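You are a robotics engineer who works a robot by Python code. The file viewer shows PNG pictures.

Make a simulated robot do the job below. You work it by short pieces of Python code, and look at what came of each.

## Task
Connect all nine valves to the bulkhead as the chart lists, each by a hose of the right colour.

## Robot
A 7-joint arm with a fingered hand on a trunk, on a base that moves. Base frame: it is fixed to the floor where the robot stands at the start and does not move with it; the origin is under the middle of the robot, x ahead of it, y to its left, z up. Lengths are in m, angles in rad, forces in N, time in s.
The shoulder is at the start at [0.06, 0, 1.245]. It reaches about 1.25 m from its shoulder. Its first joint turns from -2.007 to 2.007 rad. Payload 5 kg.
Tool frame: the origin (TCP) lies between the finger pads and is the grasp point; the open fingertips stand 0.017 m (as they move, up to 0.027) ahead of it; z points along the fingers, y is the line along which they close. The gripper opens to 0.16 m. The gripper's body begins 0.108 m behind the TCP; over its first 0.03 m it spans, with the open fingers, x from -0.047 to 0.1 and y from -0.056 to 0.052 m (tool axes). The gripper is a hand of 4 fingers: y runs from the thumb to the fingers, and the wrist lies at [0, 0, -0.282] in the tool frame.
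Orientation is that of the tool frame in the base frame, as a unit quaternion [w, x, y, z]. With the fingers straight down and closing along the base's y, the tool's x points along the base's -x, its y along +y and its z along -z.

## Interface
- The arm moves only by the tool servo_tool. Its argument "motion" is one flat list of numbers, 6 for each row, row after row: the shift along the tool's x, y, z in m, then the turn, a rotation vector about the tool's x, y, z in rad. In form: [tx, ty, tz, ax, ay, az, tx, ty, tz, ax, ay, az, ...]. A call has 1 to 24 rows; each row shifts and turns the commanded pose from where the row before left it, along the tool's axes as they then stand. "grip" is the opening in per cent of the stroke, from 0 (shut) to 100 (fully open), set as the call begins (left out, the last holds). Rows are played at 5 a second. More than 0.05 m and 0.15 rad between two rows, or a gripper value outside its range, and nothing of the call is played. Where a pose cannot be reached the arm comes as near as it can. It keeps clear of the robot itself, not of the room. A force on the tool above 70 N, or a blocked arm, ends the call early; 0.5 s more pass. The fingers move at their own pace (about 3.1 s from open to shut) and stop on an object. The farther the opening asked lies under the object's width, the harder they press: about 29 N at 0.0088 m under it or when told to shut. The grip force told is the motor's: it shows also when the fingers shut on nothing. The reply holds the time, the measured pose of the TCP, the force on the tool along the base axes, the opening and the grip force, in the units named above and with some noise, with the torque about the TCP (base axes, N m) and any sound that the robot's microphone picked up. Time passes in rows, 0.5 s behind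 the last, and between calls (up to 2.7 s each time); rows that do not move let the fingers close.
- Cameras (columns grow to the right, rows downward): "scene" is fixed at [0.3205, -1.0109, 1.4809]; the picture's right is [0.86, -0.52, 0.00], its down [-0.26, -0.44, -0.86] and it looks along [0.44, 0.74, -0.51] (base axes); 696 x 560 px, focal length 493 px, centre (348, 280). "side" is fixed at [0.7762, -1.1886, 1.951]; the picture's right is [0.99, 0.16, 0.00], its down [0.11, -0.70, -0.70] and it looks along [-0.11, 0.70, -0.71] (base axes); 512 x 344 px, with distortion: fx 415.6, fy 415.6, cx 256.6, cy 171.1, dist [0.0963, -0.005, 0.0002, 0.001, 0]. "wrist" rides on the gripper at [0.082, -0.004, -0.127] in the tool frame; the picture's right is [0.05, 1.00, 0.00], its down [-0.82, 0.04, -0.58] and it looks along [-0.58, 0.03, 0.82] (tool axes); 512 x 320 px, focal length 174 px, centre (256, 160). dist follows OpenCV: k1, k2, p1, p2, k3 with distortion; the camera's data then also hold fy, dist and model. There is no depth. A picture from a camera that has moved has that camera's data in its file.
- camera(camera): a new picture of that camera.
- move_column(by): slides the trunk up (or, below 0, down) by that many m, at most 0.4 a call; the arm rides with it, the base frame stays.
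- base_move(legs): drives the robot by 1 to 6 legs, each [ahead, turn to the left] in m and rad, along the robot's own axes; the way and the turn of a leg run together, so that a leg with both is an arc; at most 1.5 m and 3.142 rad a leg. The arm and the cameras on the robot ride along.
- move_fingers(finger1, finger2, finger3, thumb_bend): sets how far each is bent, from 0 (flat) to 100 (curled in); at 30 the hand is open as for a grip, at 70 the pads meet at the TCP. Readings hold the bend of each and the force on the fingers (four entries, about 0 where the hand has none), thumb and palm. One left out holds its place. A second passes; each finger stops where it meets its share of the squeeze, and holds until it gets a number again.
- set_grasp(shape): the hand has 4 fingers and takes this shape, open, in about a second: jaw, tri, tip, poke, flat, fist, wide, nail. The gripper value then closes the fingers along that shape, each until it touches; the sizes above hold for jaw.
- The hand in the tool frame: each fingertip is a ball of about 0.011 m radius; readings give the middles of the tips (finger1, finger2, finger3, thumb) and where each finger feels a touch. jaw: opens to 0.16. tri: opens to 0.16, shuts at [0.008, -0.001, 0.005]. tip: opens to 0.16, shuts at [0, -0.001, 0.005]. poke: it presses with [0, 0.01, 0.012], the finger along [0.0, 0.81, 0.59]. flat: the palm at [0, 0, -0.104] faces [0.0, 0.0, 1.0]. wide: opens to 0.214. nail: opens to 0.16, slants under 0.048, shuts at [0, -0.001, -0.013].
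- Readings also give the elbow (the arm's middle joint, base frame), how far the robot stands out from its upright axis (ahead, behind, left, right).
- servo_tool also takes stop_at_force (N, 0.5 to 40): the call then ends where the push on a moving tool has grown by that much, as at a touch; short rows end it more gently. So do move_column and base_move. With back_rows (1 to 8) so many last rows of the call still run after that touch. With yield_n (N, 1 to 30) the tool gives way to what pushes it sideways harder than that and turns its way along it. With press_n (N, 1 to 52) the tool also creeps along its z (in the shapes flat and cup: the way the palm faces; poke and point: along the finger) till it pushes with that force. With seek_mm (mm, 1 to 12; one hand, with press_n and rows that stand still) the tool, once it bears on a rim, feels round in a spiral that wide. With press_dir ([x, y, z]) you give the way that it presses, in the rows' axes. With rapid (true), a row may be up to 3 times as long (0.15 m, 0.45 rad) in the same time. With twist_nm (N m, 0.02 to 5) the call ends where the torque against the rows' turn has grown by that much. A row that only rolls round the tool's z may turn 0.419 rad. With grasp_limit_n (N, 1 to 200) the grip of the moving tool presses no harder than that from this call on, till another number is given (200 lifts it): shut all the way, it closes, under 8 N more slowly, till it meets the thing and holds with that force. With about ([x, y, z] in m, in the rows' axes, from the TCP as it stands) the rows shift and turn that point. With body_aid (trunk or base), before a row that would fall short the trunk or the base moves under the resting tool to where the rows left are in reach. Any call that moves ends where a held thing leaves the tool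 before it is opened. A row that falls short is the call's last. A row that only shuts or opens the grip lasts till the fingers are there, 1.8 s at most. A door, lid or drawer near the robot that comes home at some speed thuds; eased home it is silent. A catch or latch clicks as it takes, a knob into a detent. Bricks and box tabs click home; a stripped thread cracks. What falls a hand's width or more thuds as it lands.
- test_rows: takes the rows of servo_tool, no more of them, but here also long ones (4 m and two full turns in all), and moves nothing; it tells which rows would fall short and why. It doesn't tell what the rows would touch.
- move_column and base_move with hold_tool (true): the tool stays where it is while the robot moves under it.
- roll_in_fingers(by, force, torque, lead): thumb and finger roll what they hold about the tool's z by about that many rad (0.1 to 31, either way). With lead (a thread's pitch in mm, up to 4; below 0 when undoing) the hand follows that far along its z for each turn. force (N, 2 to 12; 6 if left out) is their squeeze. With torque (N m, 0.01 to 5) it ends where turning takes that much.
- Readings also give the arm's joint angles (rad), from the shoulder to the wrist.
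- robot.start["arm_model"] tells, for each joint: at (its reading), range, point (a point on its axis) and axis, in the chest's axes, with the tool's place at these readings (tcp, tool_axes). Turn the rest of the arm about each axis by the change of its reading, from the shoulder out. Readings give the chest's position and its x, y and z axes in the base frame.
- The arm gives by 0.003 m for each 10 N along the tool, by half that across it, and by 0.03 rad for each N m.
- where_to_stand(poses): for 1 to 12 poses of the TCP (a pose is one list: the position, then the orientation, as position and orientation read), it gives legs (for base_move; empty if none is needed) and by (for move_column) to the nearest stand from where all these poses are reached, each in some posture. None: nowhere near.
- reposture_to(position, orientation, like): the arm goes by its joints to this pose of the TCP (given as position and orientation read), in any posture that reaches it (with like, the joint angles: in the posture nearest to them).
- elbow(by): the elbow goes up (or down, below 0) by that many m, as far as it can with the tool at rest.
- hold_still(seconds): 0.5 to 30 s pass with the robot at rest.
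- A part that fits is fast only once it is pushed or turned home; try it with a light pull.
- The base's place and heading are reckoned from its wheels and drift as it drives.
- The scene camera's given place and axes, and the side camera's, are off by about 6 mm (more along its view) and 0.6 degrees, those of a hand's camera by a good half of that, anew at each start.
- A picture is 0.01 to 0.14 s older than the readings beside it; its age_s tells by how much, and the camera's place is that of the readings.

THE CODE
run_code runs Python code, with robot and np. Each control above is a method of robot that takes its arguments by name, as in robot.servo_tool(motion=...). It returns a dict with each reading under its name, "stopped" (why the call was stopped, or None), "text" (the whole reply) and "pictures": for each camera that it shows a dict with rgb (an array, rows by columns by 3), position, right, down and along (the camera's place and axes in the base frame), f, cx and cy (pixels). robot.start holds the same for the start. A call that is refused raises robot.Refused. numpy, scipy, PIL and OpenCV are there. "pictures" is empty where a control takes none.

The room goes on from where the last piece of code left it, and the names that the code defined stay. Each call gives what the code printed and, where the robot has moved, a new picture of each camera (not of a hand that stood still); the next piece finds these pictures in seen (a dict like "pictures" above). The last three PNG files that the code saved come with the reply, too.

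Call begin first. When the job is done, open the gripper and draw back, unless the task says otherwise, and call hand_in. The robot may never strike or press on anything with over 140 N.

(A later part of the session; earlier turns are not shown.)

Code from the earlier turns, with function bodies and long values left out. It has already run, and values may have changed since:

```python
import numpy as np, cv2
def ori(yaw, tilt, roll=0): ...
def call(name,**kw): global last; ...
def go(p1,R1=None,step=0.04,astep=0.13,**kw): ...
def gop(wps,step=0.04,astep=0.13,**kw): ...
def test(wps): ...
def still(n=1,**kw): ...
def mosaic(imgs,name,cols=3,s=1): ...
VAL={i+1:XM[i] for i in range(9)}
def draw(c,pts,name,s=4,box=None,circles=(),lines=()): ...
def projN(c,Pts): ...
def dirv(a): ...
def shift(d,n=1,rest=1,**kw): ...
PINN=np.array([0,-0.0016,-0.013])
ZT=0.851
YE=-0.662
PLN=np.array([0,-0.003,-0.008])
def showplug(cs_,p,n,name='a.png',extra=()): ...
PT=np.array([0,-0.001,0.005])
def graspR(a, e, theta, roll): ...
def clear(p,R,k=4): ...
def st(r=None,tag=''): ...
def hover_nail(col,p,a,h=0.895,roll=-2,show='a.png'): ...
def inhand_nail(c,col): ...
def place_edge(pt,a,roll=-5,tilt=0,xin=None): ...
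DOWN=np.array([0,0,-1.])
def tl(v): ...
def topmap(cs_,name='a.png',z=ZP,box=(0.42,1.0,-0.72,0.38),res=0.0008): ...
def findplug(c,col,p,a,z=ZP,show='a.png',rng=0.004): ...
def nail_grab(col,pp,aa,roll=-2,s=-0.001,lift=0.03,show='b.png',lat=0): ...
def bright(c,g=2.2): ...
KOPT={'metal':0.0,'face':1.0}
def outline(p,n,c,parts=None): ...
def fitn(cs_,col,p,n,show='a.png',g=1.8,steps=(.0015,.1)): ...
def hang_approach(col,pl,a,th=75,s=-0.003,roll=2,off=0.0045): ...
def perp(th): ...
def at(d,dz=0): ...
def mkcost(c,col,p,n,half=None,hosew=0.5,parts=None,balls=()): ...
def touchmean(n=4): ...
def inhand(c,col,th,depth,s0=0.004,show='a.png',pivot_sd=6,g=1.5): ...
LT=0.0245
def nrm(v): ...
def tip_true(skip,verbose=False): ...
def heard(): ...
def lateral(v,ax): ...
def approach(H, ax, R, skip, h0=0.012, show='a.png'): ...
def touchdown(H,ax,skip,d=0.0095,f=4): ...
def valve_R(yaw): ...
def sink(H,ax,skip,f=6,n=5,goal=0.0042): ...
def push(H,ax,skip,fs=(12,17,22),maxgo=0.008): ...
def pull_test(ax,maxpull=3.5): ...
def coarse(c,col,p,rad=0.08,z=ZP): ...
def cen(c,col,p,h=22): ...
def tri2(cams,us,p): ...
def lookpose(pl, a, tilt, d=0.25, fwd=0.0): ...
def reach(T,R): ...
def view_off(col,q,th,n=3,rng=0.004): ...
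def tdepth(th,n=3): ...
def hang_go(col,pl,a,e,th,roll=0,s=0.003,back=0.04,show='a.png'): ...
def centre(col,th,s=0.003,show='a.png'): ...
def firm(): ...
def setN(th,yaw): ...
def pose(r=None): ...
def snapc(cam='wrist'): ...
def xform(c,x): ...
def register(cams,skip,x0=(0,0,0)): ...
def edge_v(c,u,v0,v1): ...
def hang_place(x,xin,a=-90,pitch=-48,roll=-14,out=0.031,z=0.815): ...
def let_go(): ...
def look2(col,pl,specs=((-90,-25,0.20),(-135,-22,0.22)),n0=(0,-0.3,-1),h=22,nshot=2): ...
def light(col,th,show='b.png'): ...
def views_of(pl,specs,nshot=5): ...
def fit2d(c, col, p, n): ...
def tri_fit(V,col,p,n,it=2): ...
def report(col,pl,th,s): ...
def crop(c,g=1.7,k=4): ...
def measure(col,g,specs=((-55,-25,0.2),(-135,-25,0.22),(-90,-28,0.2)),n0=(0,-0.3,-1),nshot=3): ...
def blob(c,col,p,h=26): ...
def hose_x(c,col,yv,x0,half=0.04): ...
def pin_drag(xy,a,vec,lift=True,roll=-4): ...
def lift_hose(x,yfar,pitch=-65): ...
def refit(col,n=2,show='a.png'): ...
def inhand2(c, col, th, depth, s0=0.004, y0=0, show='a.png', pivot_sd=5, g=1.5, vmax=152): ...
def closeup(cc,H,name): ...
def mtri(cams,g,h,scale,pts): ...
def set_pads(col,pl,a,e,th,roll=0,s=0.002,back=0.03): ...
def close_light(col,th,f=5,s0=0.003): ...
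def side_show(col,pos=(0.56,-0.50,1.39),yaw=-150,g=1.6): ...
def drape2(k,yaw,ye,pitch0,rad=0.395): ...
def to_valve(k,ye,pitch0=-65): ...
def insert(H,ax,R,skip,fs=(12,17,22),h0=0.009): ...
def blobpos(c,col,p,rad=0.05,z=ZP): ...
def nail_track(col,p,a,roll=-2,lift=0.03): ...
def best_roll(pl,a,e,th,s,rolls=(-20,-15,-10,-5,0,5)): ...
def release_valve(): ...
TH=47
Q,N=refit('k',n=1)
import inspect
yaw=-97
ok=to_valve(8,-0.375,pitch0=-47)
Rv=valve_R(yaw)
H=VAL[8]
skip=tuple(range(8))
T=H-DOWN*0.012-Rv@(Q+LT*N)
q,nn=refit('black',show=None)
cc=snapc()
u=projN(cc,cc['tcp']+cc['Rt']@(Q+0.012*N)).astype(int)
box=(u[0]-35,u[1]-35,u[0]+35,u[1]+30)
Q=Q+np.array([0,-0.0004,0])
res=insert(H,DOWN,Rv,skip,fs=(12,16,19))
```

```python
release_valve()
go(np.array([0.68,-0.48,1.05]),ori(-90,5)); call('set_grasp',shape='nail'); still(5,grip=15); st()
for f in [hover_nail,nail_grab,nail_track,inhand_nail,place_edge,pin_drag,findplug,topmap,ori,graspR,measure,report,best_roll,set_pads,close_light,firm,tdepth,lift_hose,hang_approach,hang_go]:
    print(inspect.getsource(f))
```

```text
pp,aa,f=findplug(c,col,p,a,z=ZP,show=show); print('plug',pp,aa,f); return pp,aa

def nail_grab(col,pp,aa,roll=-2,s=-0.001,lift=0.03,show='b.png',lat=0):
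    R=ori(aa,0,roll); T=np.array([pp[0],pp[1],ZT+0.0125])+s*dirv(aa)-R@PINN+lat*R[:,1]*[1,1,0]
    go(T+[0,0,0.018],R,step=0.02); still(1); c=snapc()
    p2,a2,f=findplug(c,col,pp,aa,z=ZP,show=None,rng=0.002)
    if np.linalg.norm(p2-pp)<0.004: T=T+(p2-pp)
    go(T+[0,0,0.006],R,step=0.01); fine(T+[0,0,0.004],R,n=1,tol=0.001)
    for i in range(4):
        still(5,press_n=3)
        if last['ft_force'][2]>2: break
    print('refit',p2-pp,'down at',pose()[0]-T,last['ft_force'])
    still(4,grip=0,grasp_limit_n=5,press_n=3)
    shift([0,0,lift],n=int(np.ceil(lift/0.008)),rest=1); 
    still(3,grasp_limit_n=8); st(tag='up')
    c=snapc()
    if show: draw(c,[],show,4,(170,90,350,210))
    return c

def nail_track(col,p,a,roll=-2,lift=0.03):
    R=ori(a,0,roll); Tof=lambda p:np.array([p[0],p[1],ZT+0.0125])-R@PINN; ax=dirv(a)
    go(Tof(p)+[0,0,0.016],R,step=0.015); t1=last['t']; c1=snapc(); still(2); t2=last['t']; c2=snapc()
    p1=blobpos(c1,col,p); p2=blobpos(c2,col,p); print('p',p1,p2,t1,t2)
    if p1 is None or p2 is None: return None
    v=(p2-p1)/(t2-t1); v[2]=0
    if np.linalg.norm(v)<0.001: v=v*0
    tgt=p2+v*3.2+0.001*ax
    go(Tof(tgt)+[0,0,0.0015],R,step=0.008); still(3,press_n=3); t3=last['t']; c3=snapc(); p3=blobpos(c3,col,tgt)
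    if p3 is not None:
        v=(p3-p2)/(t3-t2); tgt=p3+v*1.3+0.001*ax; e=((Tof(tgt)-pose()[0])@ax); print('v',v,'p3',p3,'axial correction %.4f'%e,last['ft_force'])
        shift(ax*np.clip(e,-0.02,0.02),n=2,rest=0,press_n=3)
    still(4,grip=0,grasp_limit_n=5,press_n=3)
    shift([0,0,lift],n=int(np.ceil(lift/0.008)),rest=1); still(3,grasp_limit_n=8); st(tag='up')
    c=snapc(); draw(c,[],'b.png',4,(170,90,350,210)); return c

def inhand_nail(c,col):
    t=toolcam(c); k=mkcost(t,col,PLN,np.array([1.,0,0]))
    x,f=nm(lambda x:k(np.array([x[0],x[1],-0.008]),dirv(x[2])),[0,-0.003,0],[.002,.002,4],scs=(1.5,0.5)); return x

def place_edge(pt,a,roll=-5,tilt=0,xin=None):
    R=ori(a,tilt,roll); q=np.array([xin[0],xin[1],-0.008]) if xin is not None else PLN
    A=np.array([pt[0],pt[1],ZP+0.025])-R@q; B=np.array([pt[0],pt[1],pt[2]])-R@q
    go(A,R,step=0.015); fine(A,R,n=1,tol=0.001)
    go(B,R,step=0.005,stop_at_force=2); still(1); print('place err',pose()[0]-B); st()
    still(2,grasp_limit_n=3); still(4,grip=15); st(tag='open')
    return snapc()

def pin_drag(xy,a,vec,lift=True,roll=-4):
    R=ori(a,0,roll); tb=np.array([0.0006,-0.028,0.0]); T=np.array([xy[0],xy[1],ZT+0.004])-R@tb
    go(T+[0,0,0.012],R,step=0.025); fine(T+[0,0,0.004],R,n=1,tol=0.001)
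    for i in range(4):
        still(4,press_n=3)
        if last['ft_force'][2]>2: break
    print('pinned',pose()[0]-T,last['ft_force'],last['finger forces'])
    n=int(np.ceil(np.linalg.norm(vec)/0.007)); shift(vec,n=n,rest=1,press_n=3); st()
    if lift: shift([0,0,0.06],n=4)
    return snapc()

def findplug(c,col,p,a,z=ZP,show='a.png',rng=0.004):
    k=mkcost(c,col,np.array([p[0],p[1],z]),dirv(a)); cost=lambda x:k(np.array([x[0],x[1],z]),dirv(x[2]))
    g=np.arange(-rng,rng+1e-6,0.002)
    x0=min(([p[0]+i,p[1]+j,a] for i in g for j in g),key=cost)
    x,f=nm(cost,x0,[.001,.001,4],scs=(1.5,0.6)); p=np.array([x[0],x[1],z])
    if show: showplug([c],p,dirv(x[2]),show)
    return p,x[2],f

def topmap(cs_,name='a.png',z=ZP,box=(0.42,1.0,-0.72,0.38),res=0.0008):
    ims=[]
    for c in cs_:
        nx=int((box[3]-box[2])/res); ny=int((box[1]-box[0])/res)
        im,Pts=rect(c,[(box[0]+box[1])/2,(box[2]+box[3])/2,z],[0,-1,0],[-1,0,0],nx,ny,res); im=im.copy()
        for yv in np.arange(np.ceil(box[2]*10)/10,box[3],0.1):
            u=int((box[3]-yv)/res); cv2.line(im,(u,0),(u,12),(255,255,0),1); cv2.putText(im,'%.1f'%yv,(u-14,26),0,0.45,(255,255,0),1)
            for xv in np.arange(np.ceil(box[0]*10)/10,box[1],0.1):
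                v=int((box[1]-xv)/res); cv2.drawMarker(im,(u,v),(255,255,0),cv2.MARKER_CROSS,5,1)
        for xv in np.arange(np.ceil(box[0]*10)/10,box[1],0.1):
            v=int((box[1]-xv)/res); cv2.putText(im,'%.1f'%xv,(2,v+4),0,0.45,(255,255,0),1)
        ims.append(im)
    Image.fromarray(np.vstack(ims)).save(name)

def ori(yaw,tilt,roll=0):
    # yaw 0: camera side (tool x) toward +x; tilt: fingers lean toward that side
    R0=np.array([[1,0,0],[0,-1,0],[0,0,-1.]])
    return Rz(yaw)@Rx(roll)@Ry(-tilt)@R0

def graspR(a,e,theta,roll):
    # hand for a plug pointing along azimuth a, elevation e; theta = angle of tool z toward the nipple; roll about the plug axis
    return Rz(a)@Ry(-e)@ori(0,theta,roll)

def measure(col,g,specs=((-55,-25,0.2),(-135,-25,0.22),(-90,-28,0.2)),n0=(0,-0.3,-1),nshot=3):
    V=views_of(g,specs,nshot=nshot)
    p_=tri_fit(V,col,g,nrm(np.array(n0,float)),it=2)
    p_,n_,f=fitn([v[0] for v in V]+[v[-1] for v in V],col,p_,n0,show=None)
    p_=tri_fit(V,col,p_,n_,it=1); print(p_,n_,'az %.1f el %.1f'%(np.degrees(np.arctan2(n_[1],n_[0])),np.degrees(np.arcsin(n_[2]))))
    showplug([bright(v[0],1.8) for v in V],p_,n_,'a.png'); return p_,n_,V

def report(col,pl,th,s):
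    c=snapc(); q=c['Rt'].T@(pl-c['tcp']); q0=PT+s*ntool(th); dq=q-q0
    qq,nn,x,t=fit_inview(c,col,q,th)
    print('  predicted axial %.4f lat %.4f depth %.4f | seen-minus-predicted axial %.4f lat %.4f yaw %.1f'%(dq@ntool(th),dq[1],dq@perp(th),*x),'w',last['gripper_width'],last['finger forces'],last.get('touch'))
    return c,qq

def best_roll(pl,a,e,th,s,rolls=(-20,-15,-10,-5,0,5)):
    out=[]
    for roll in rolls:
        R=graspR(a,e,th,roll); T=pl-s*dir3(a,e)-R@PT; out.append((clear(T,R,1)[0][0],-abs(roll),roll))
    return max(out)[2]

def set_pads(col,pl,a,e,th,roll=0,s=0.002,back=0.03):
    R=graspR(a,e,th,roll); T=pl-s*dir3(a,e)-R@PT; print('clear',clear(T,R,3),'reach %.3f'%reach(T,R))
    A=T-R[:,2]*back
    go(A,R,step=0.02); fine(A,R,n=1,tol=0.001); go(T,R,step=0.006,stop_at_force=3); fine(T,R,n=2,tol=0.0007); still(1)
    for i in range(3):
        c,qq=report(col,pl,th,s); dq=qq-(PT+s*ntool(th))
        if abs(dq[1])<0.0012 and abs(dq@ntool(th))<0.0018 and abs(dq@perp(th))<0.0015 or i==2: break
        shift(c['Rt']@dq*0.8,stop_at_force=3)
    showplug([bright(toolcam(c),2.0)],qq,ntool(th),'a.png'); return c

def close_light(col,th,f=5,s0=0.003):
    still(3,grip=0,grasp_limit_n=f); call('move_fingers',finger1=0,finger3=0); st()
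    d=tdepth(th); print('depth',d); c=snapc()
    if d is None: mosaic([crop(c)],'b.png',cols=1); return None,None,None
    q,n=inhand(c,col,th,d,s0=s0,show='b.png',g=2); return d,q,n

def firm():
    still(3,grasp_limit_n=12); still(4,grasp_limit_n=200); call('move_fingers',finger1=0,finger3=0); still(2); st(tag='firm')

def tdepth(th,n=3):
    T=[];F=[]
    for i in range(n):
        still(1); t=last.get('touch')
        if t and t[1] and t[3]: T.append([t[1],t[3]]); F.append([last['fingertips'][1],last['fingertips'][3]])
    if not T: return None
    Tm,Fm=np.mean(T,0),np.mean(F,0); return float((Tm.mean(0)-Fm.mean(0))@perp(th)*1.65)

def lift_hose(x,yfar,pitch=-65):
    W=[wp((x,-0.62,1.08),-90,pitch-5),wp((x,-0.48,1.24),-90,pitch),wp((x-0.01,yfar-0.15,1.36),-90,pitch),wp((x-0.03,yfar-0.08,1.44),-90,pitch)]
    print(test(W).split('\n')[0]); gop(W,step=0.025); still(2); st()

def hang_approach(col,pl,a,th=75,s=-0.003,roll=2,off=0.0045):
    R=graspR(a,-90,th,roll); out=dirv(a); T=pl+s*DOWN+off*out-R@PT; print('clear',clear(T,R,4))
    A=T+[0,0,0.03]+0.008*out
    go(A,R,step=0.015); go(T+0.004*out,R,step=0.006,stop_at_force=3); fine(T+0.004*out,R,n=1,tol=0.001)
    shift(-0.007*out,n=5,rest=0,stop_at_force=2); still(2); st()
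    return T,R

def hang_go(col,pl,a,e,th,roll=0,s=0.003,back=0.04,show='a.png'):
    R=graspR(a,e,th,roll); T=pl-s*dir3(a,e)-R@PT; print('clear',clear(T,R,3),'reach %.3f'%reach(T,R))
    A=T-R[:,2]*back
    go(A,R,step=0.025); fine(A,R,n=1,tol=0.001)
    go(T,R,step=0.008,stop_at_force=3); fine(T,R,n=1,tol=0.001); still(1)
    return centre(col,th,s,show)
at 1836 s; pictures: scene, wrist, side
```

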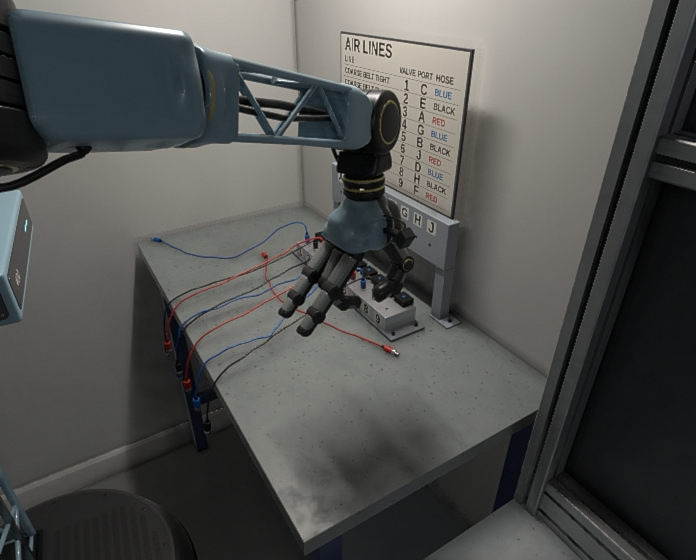

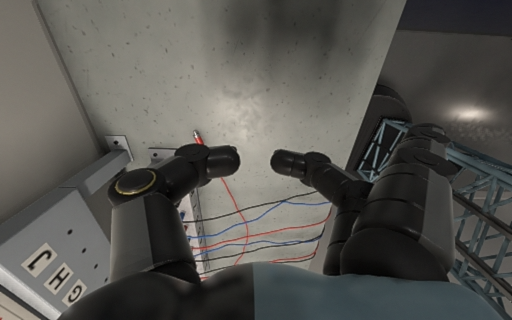

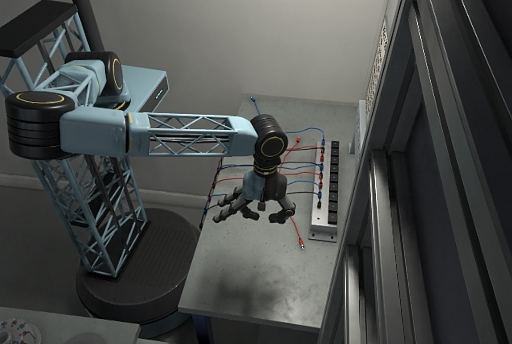

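```python
st()
KOPT.update(metal=0,face=1,hose=0.5) if isinstance(KOPT,dict) else print(KOPT)
go(np.array([0.77,-0.43,0.98]),ori(-75,0)); still(2); c=snapc()
topmap([c],'a.png',box=(0.6,0.95,-0.55,-0.2),res=0.0005)
pp,aa,f=findplug(c,'red',(0.797,-0.395),-70,show='b.png',rng=0.008); print(pp,aa,f)
for roll in (-8,-5,-2,0):
    R=ori(aa,0,roll); T=np.array([pp[0],pp[1],ZT+0.0125])-R@PINN; print(roll,clear(T,R,4),reach(T,R))
```

```text
 p [0.6846, -0.4769, 1.0509] F [-0.13, -0.09, -0.02] w 0.0249 bend [1.0, 70.0, 1.0, 54.0] ff [0.0, 0.0, 0.0, 0.1, 0.0] elb [0.2652, -0.6089, 1.4339] J [ 1.26  1.2   1.4   1.87  1.81 -1.35  0.47] 
[ 0.791  -0.3951  0.858 ] -70.59978548986972 19.6436458155365
-8 [(-0.0209, 'th', 'table'), (-0.0136, 'f2', 'table'), (-0.0108, 'thm', 'table'), (-0.0016, 'f2m', 'table')] 0.7515461236632
-5 [(-0.0196, 'th', 'table'), (-0.0151, 'f2', 'table'), (-0.0092, 'thm', 'table'), (-0.0035, 'f2m', 'table')] 0.7402377764734414
-2 [(-0.0184, 'th', 'table'), (-0.0166, 'f2', 'table'), (-0.0076, 'thm', 'table'), (-0.0053, 'f2m', 'table')] 0.7291057011865442
0 [(-0.0175, 'f2', 'table'), (-0.0175, 'th', 'table'), (-0.0065, 'f2m', 'table'), (-0.0065, 'thm', 'table')] 0.7218016586850109
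at 1838 s; pictures: scene, wrist, side, a.png, b.png
```

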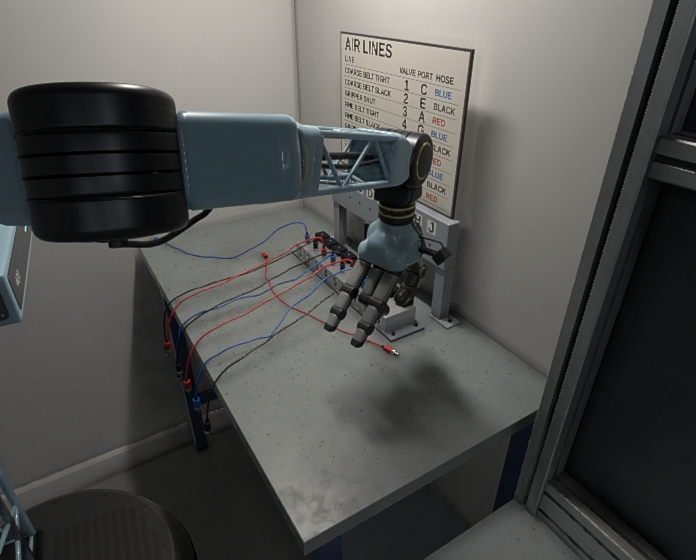

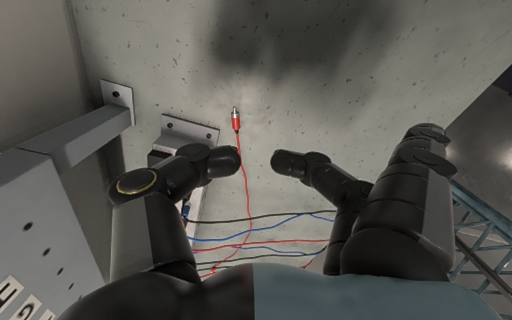

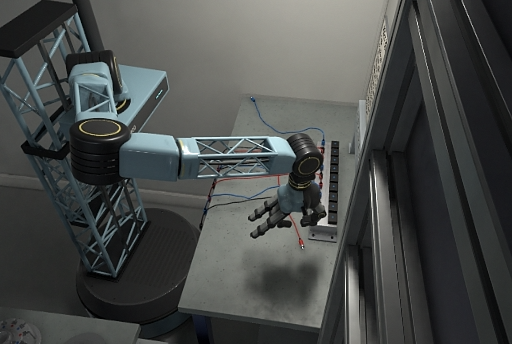

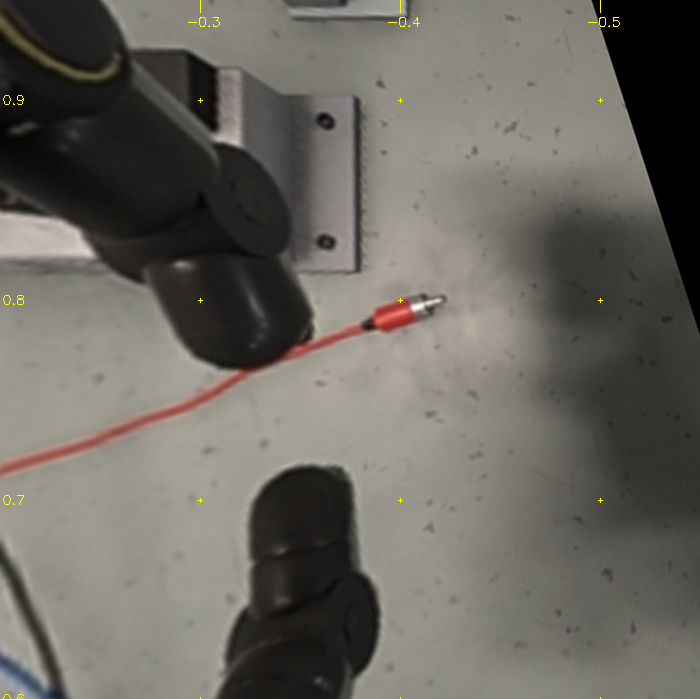

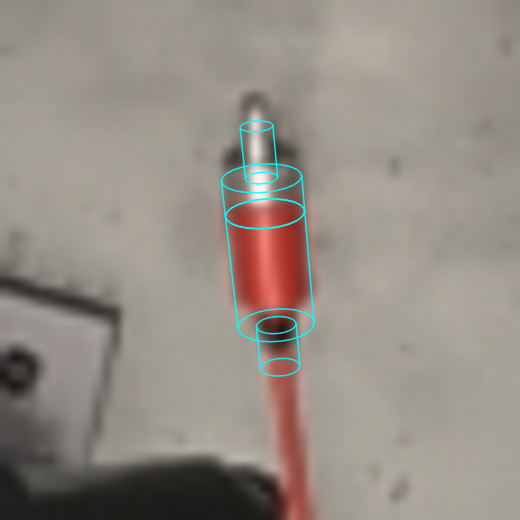

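```python
pp,aa=hover_nail('red',(0.792,-0.398),-78)
c=snapc(); print(blobpos(c,'red',pp))
draw(c,[],'b.png',4,(170,70,350,210))
```

```text
plug [ 0.7925 -0.4003  0.858 ] -69.64883187737462 -71.29622054356336
[ 0.7917 -0.3974  0.858 ]
at 1840 s; pictures: scene, wrist, side, a.png, b.png
```

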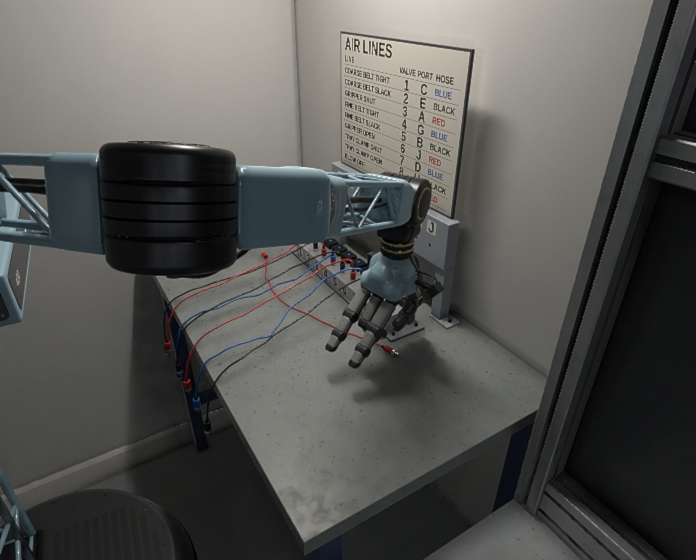

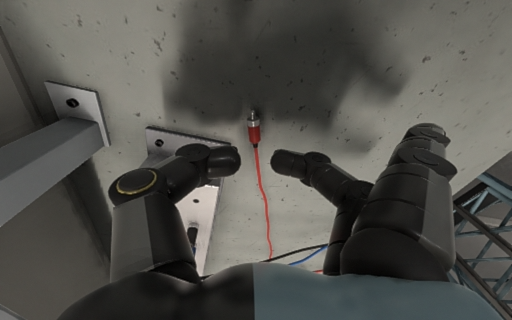

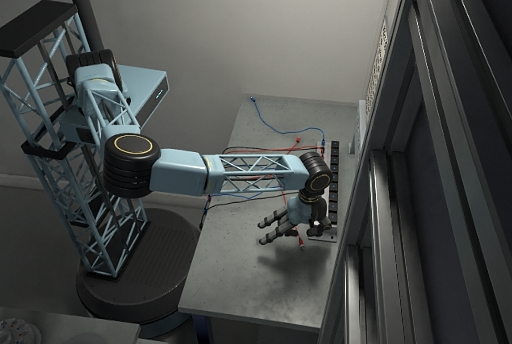

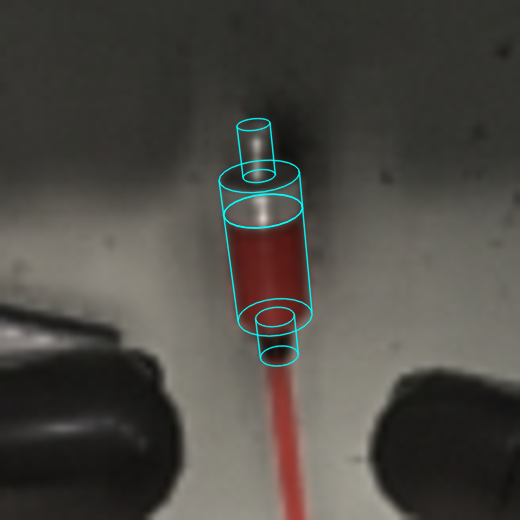

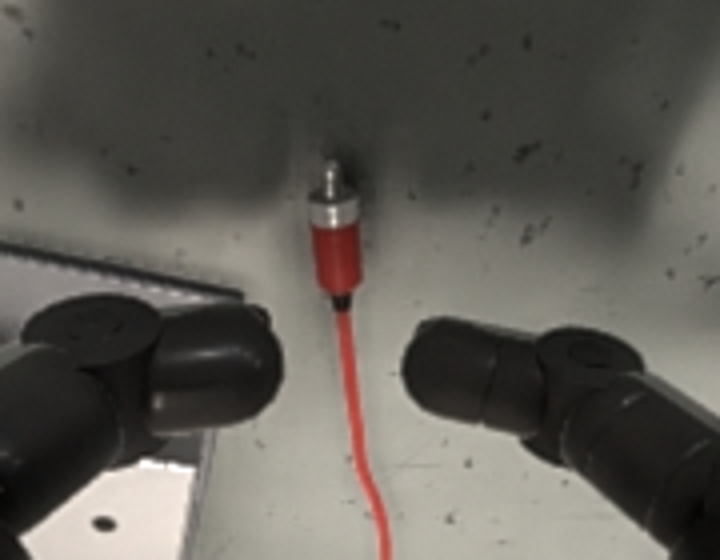

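```python
c=nail_grab('red',pp,-77,lift=0.016)
xin=inhand_nail(c,'red'); print(xin)
```

```text
refit [-0.0012 -0.0036  0.    ] down at [ 0.0022 -0.001  -0.0024] [0.6, 0.9, 3.0]
up p [0.7925, -0.3986, 0.8627] F [0.0, 0.08, -0.15] w 0.0055 bend [27.0, 74.0, 23.0, 58.0] ff [0.0, 6.8, 0.1, 0.0, 6.5] elb [0.4029, -0.574, 1.3002] J [ 0.96  1.46  1.22  1.6   1.68 -1.25  0.29] 
[ -0.001    0.0121 -87.7569]
at 1849 s; pictures: scene, wrist, side, b.png
```

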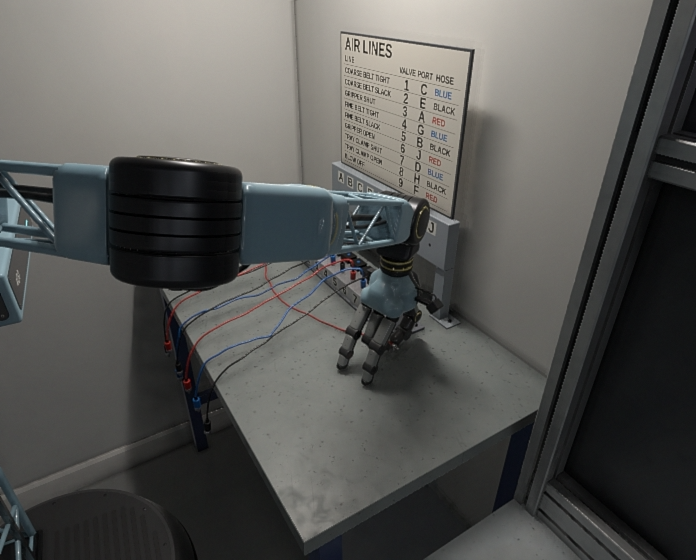

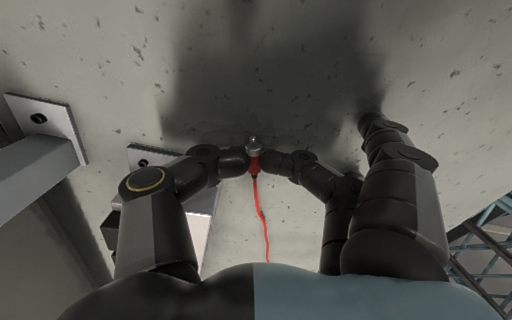

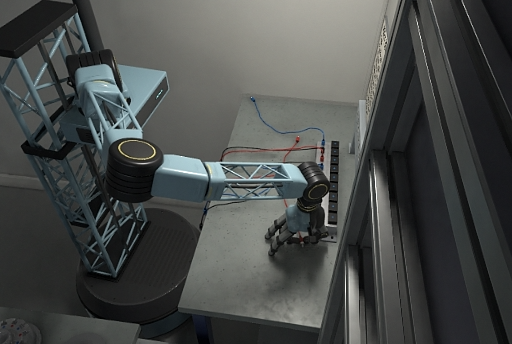

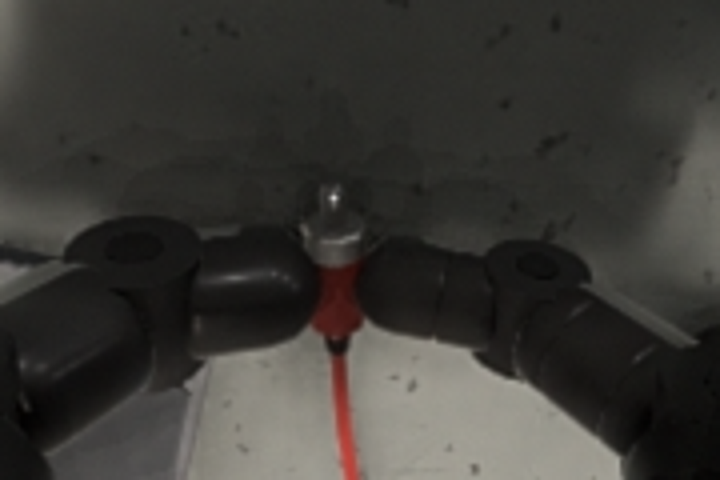

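```python
print(PLN,PINN)
W=[(np.array([0.775,-0.43,0.872]),ori(-90,0,-2)),(np.array([0.70,-0.47,0.872]),ori(-105,0,-2)),(np.array([0.60,-0.485,0.872]),ori(-115,0,-2)),(np.array([0.555,-0.51,0.872]),ori(-110,0,-2)),(np.array([0.55,-0.58,0.872]),ori(-98,0,-2)),(np.array([0.555,-0.63,0.872]),ori(-92,0,-2))]
print(test(W).split('\n')[0]); gop(W,step=0.012); still(2); st()
c=snapc(); draw(bright(c,1.5),[],'b.png',4,(170,90,350,210))
topmap([snapc('side'),snapc('scene')],'a.png',box=(0.42,1.0,-0.72,0.2),res=0.001)
```

```text
[ 0.    -0.003 -0.008] [ 0.     -0.0016 -0.013 ]
every row is in reach
 p [0.5614, -0.6279, 0.873] F [0.15, 0.37, 0.23] w 0.0051 bend [27.0, 74.0, 26.0, 58.0] ff [0.0, 6.8, 0.1, 0.0, 6.5] elb [0.1485, -0.659, 1.3464] J [ 1.5   1.36  1.17  1.82  1.7  -1.17  0.2 ]
at 1858 s; pictures: scene, wrist, side, b.png, a.png
```

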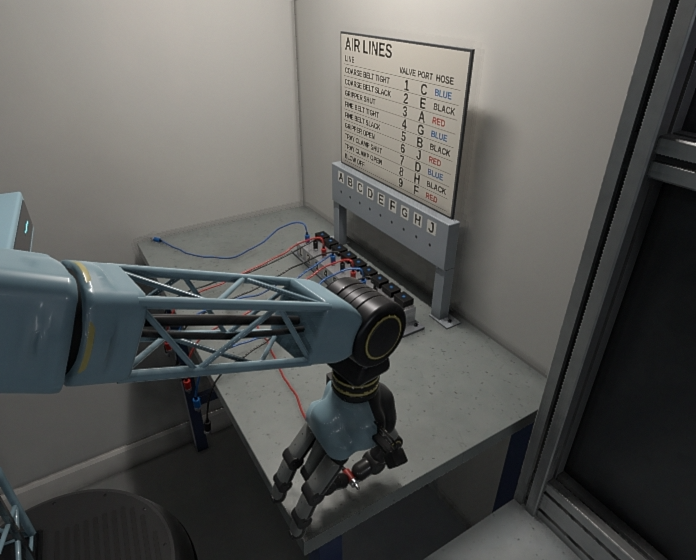

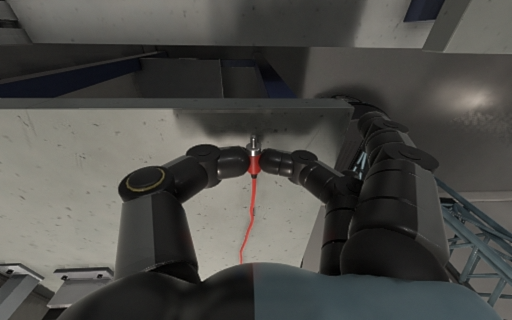

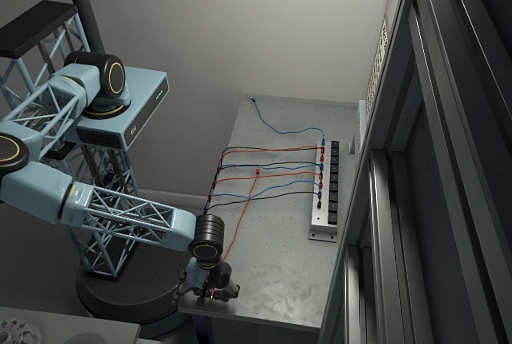

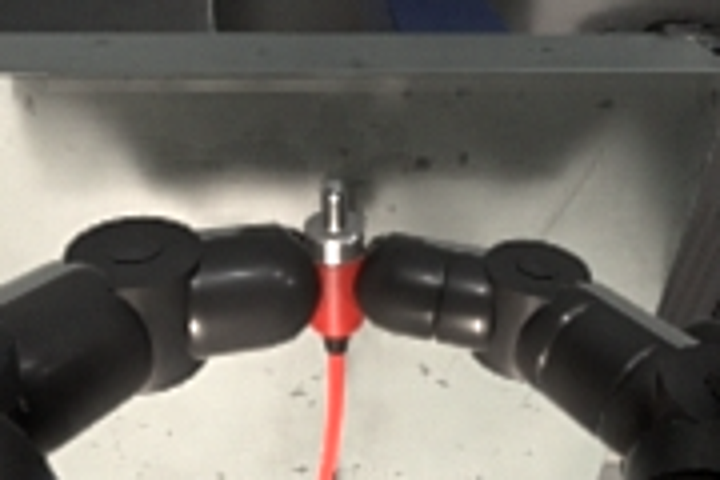

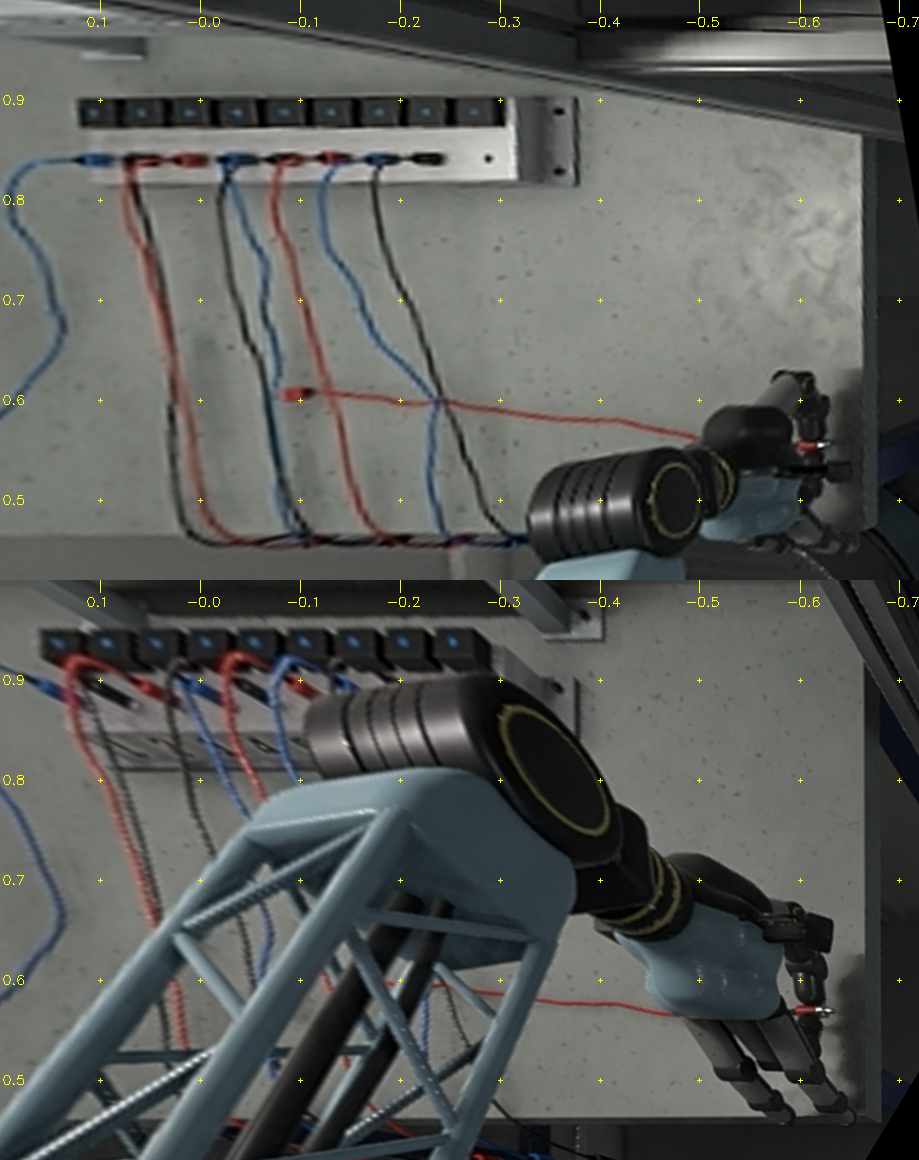

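```python
xin=inhand_nail(c,'red'); print(xin)
if abs(xin[2])>15 or abs(xin[1]+0.003)>0.003: xin=np.array([0.0,-0.003,0])
c=place_edge((0.560,YE-0.0215,0.852),-92,roll=-3,tilt=-8,xin=xin)
draw(bright(c,1.5),[],'b.png',4,(170,90,350,210))
```

```text
[ 0.0014 -0.0136  9.9006]
STOPPED stopped in row 7: the force on the tool changed by as much as was asked; the commanded pose now lies on the row's line, as far along as the tool got
place err [-0.0006  0.0013  0.0087]
 p [0.5603, -0.6776, 0.8529] F [-0.47, -0.88, 0.8] w 0.0051 bend [27.0, 74.0, 25.0, 58.0] ff [0.0, 6.8, 0.8, 0.0, 6.4] elb [0.146, -0.6643, 1.2996] J [ 1.51  1.44  1.19  1.61  1.83 -1.24 -0.04] 
open p [0.5604, -0.6776, 0.8528] F [-0.09, 0.06, 0.2] w 0.0241 bend [1.0, 69.0, 3.0, 55.0] ff [0.1, 0.0, 0.1, 0.1, 0.1] elb [0.146, -0.6643, 1.2996] J [ 1.51  1.44  1.19  1.62  1.83 -1.24 -0.04]
at 1866 s; pictures: scene, wrist, side, b.png
```

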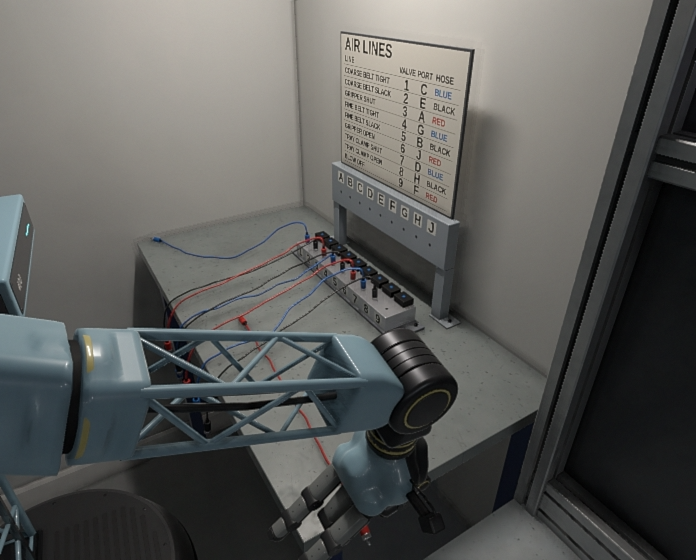

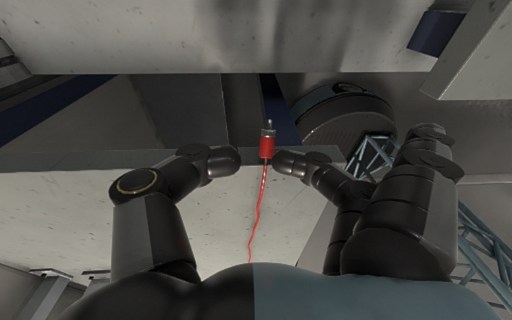

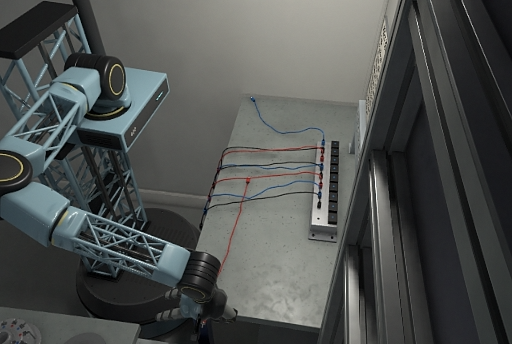

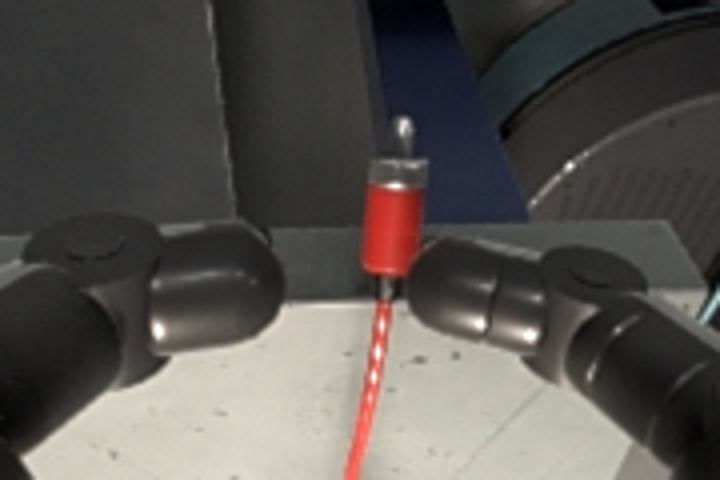

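```python
shift([-0.003,0,0.012],n=2,rest=0); shift([0,0,0.06],n=4); call('set_grasp',shape='tip'); still(4,grip=17); st()
g=np.array([0.553,-0.679,0.845])
pl,nn,V=measure('red',g,n0=(-0.05,-0.75,-0.65))
```

```text
p [0.5567, -0.6802, 0.9254] F [0.08, -0.07, 0.05] w 0.0274 bend [6.0, 65.0, 3.0, 62.0] ff [0.0, 0.1, 0.1, 0.1, 0.0] elb [0.1316, -0.6573, 1.3445] J [ 1.54  1.35  1.25  1.65  1.91 -1.3  -0.04] 
view -55 -25 d 0.20 err [ 0.0004 -0.     -0.0007]
view -135 -25 d 0.22 err [0.0009 0.0011 0.0006]
view -90 -28 d 0.20 err [-0.0002 -0.0011 -0.    ]
   sd [0.0001 0.0003]
   sd [0.0001 0.0002]
   sd [0.002 0.   ]
tri [ 0.5549 -0.6981  0.8113] res [0.0064 0.0207 0.0143]
   sd [0. 0.]
   sd [0. 0.]
   sd [0.0053 0.0001]
tri [ 0.595  -0.5742  0.5499] res [0.0033 0.003  0.0061]
[ 0.595  -0.5742  0.5499] [-0.3488 -0.696   0.6276] az -116.6 el 38.9
at 1884 s; pictures: scene, wrist, side, a.png
```

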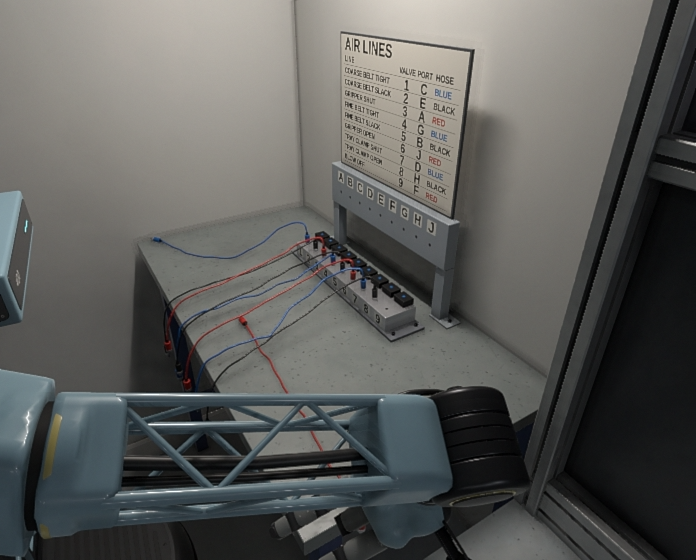

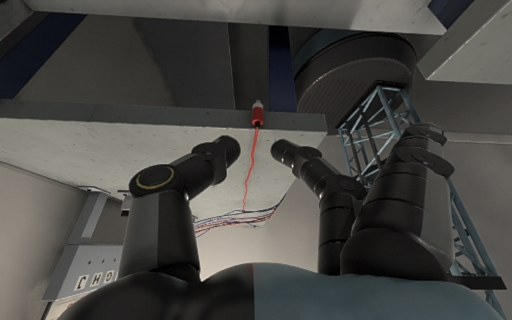

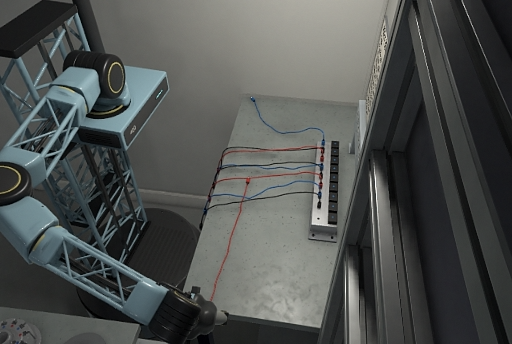

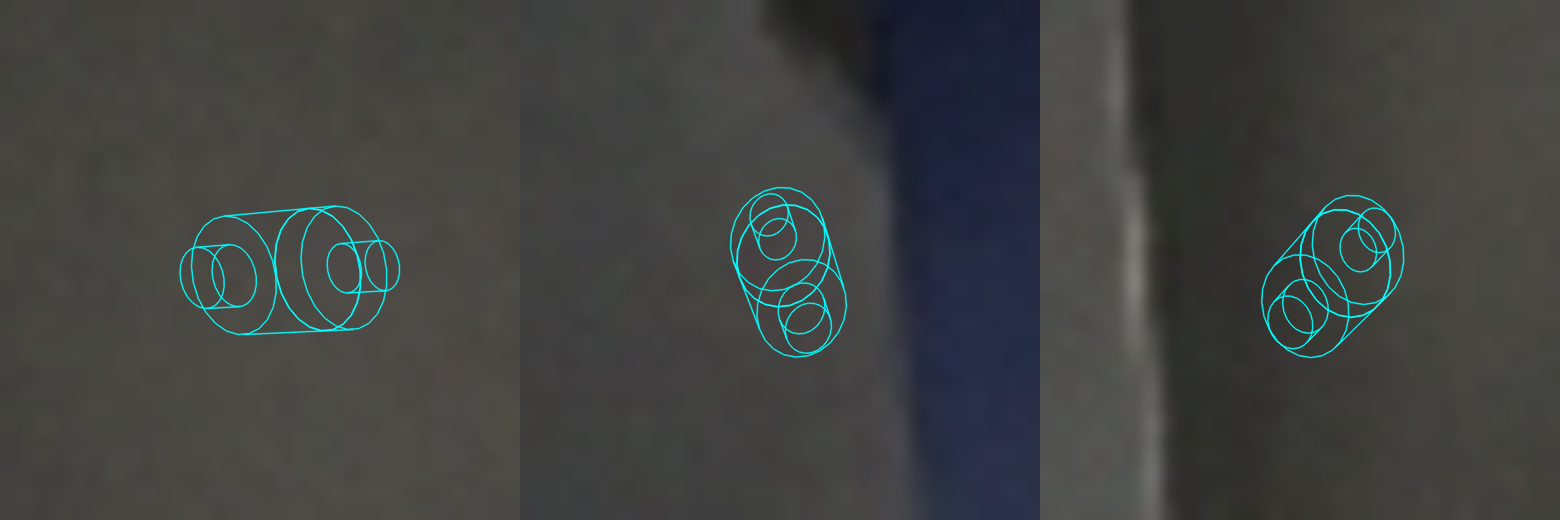

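```python
showplug([bright(v[0],1.8) for v in V],g,nrm(np.array([0,-0.5,-1.])),'a.png')
mosaic([v[0]['rgb'] for v in V],'b.png',cols=2)
```

```text
at 1884 s; pictures: a.png, b.png
```

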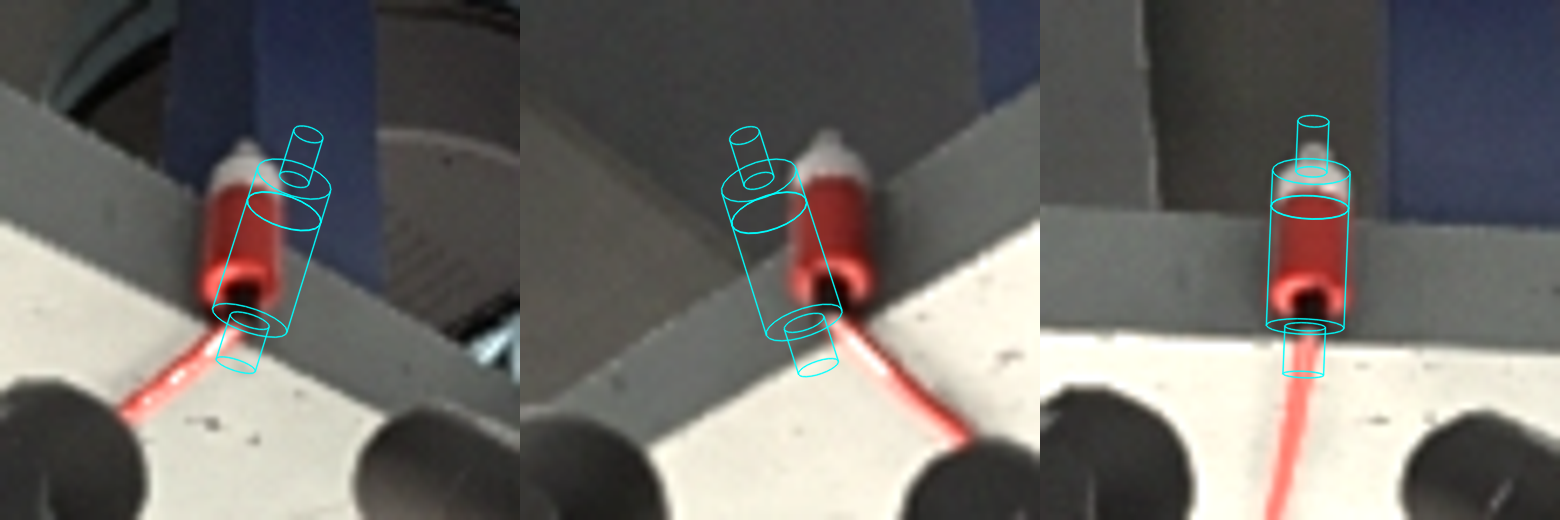

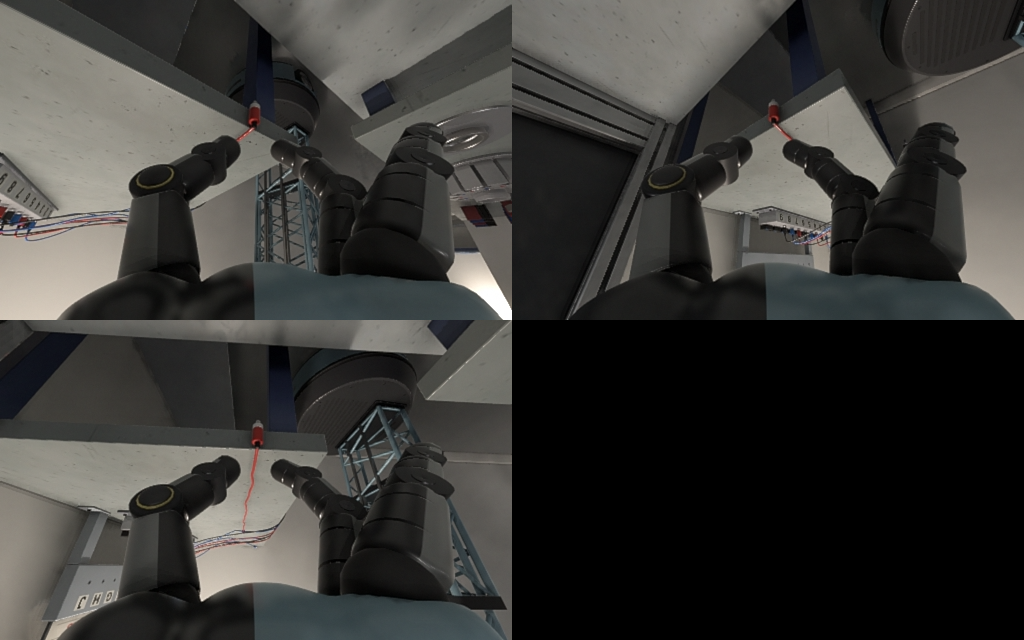

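```python
g=np.array([0.553,-0.669,0.836])
p_=tri_fit(V,'red',g,DOWN,it=2)
pl,nn,f=fitn([v[0] for v in V]+[v[-1] for v in V],'red',p_,DOWN,show='a.png'); print(pl,nn)
for th in (60,65,68,72):
    R=graspR(-90,-90,th,2); T=pl+(-0.003)*DOWN+0.0045*dirv(-90)-R@PT; print(th,clear(T,R,4))
```

```text
sd [0.0001 0.0001]
   sd [0.0001 0.0004]
   sd [0.0001 0.0005]
tri [ 0.5669 -0.6587  0.8038] res [0.0086 0.0142 0.0111]
[ 0.5744 -0.6771  0.8082] [ 0.4837  0.4614 -0.7437]
60 [(0.0029, 'f3d', 'table'), (0.004, 'f3', 'table'), (0.0072, 'f2', 'table'), (0.0081, 'th', 'table')]
65 [(-0.0003, 'f3d', 'table'), (0.0039, 'f3', 'table'), (0.0073, 'f2', 'table'), (0.008, 'th', 'table')]
68 [(-0.0019, 'f3d', 'table'), (0.0039, 'f3', 'table'), (0.0074, 'f2', 'table'), (0.0079, 'th', 'table')]
72 [(-0.0035, 'f3d', 'table'), (0.0038, 'f3', 'table'), (0.0074, 'f2', 'table'), (0.0079, 'th', 'table')]
at 1884 s; pictures: a.png
```

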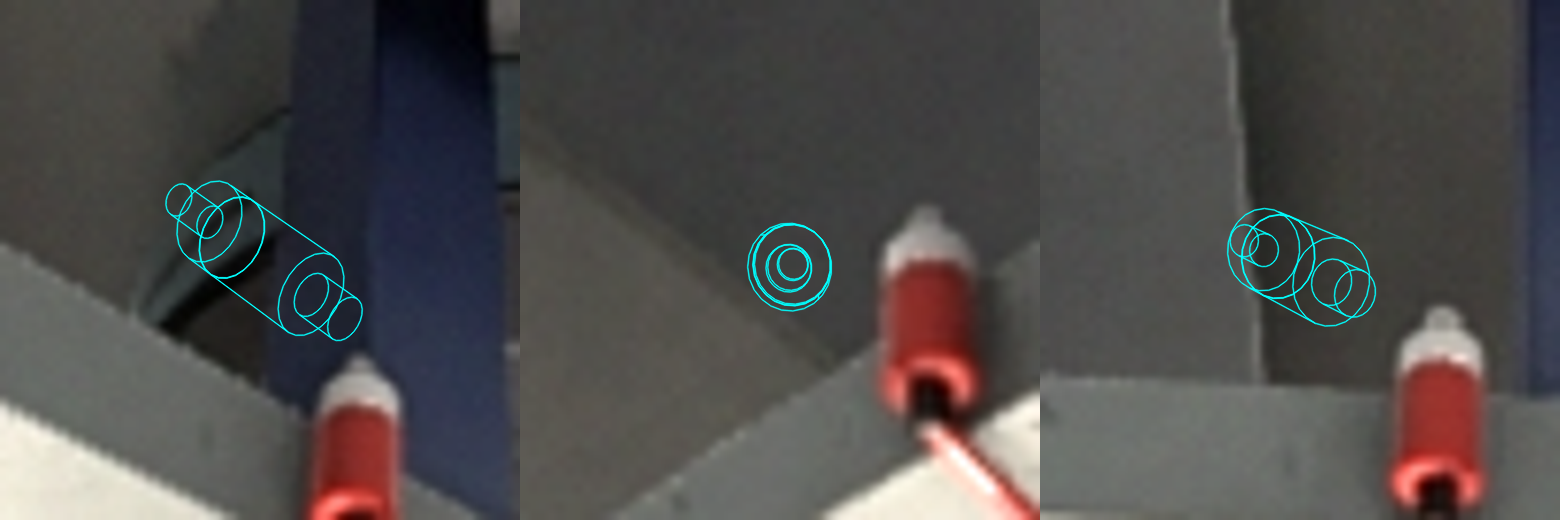

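```python
p_=tri_fit(V,'r',g,DOWN,it=2)
pl,nn,f=fitn([v[0] for v in V]+[v[-1] for v in V],'r',p_,DOWN,show='a.png'); print(pl,nn)
for th in (60,65,68,72):
    R=graspR(-90,-90,th,2); T=pl+(-0.003)*DOWN+0.0045*dirv(-90)-R@PT; print(th,clear(T,R,4))
```

```text
   sd [0. 0.]
   sd [0.0001 0.0001]
   sd [0.     0.0001]
tri [ 0.5518 -0.6689  0.8354] res [0.0002 0.0002 0.0004]
[ 0.5517 -0.6691  0.8352] [-0.0404 -0.1013 -0.994 ]
60 [(-0.0009, 'f2', 'table'), (-0.0, 'th', 'table'), (0.0044, 'f2m', 'table'), (0.0057, 'thm', 'table')]
65 [(-0.0008, 'f2', 'table'), (-0.0001, 'th', 'table'), (0.0036, 'f2m', 'table'), (0.0047, 'thm', 'table')]
68 [(-0.0007, 'f2', 'table'), (-0.0002, 'th', 'table'), (0.0031, 'f2m', 'table'), (0.0042, 'thm', 'table')]
72 [(-0.0007, 'f2', 'table'), (-0.0002, 'th', 'table'), (0.0025, 'f2m', 'table'), (0.0034, 'thm', 'table')]
at 1884 s; pictures: a.png
```

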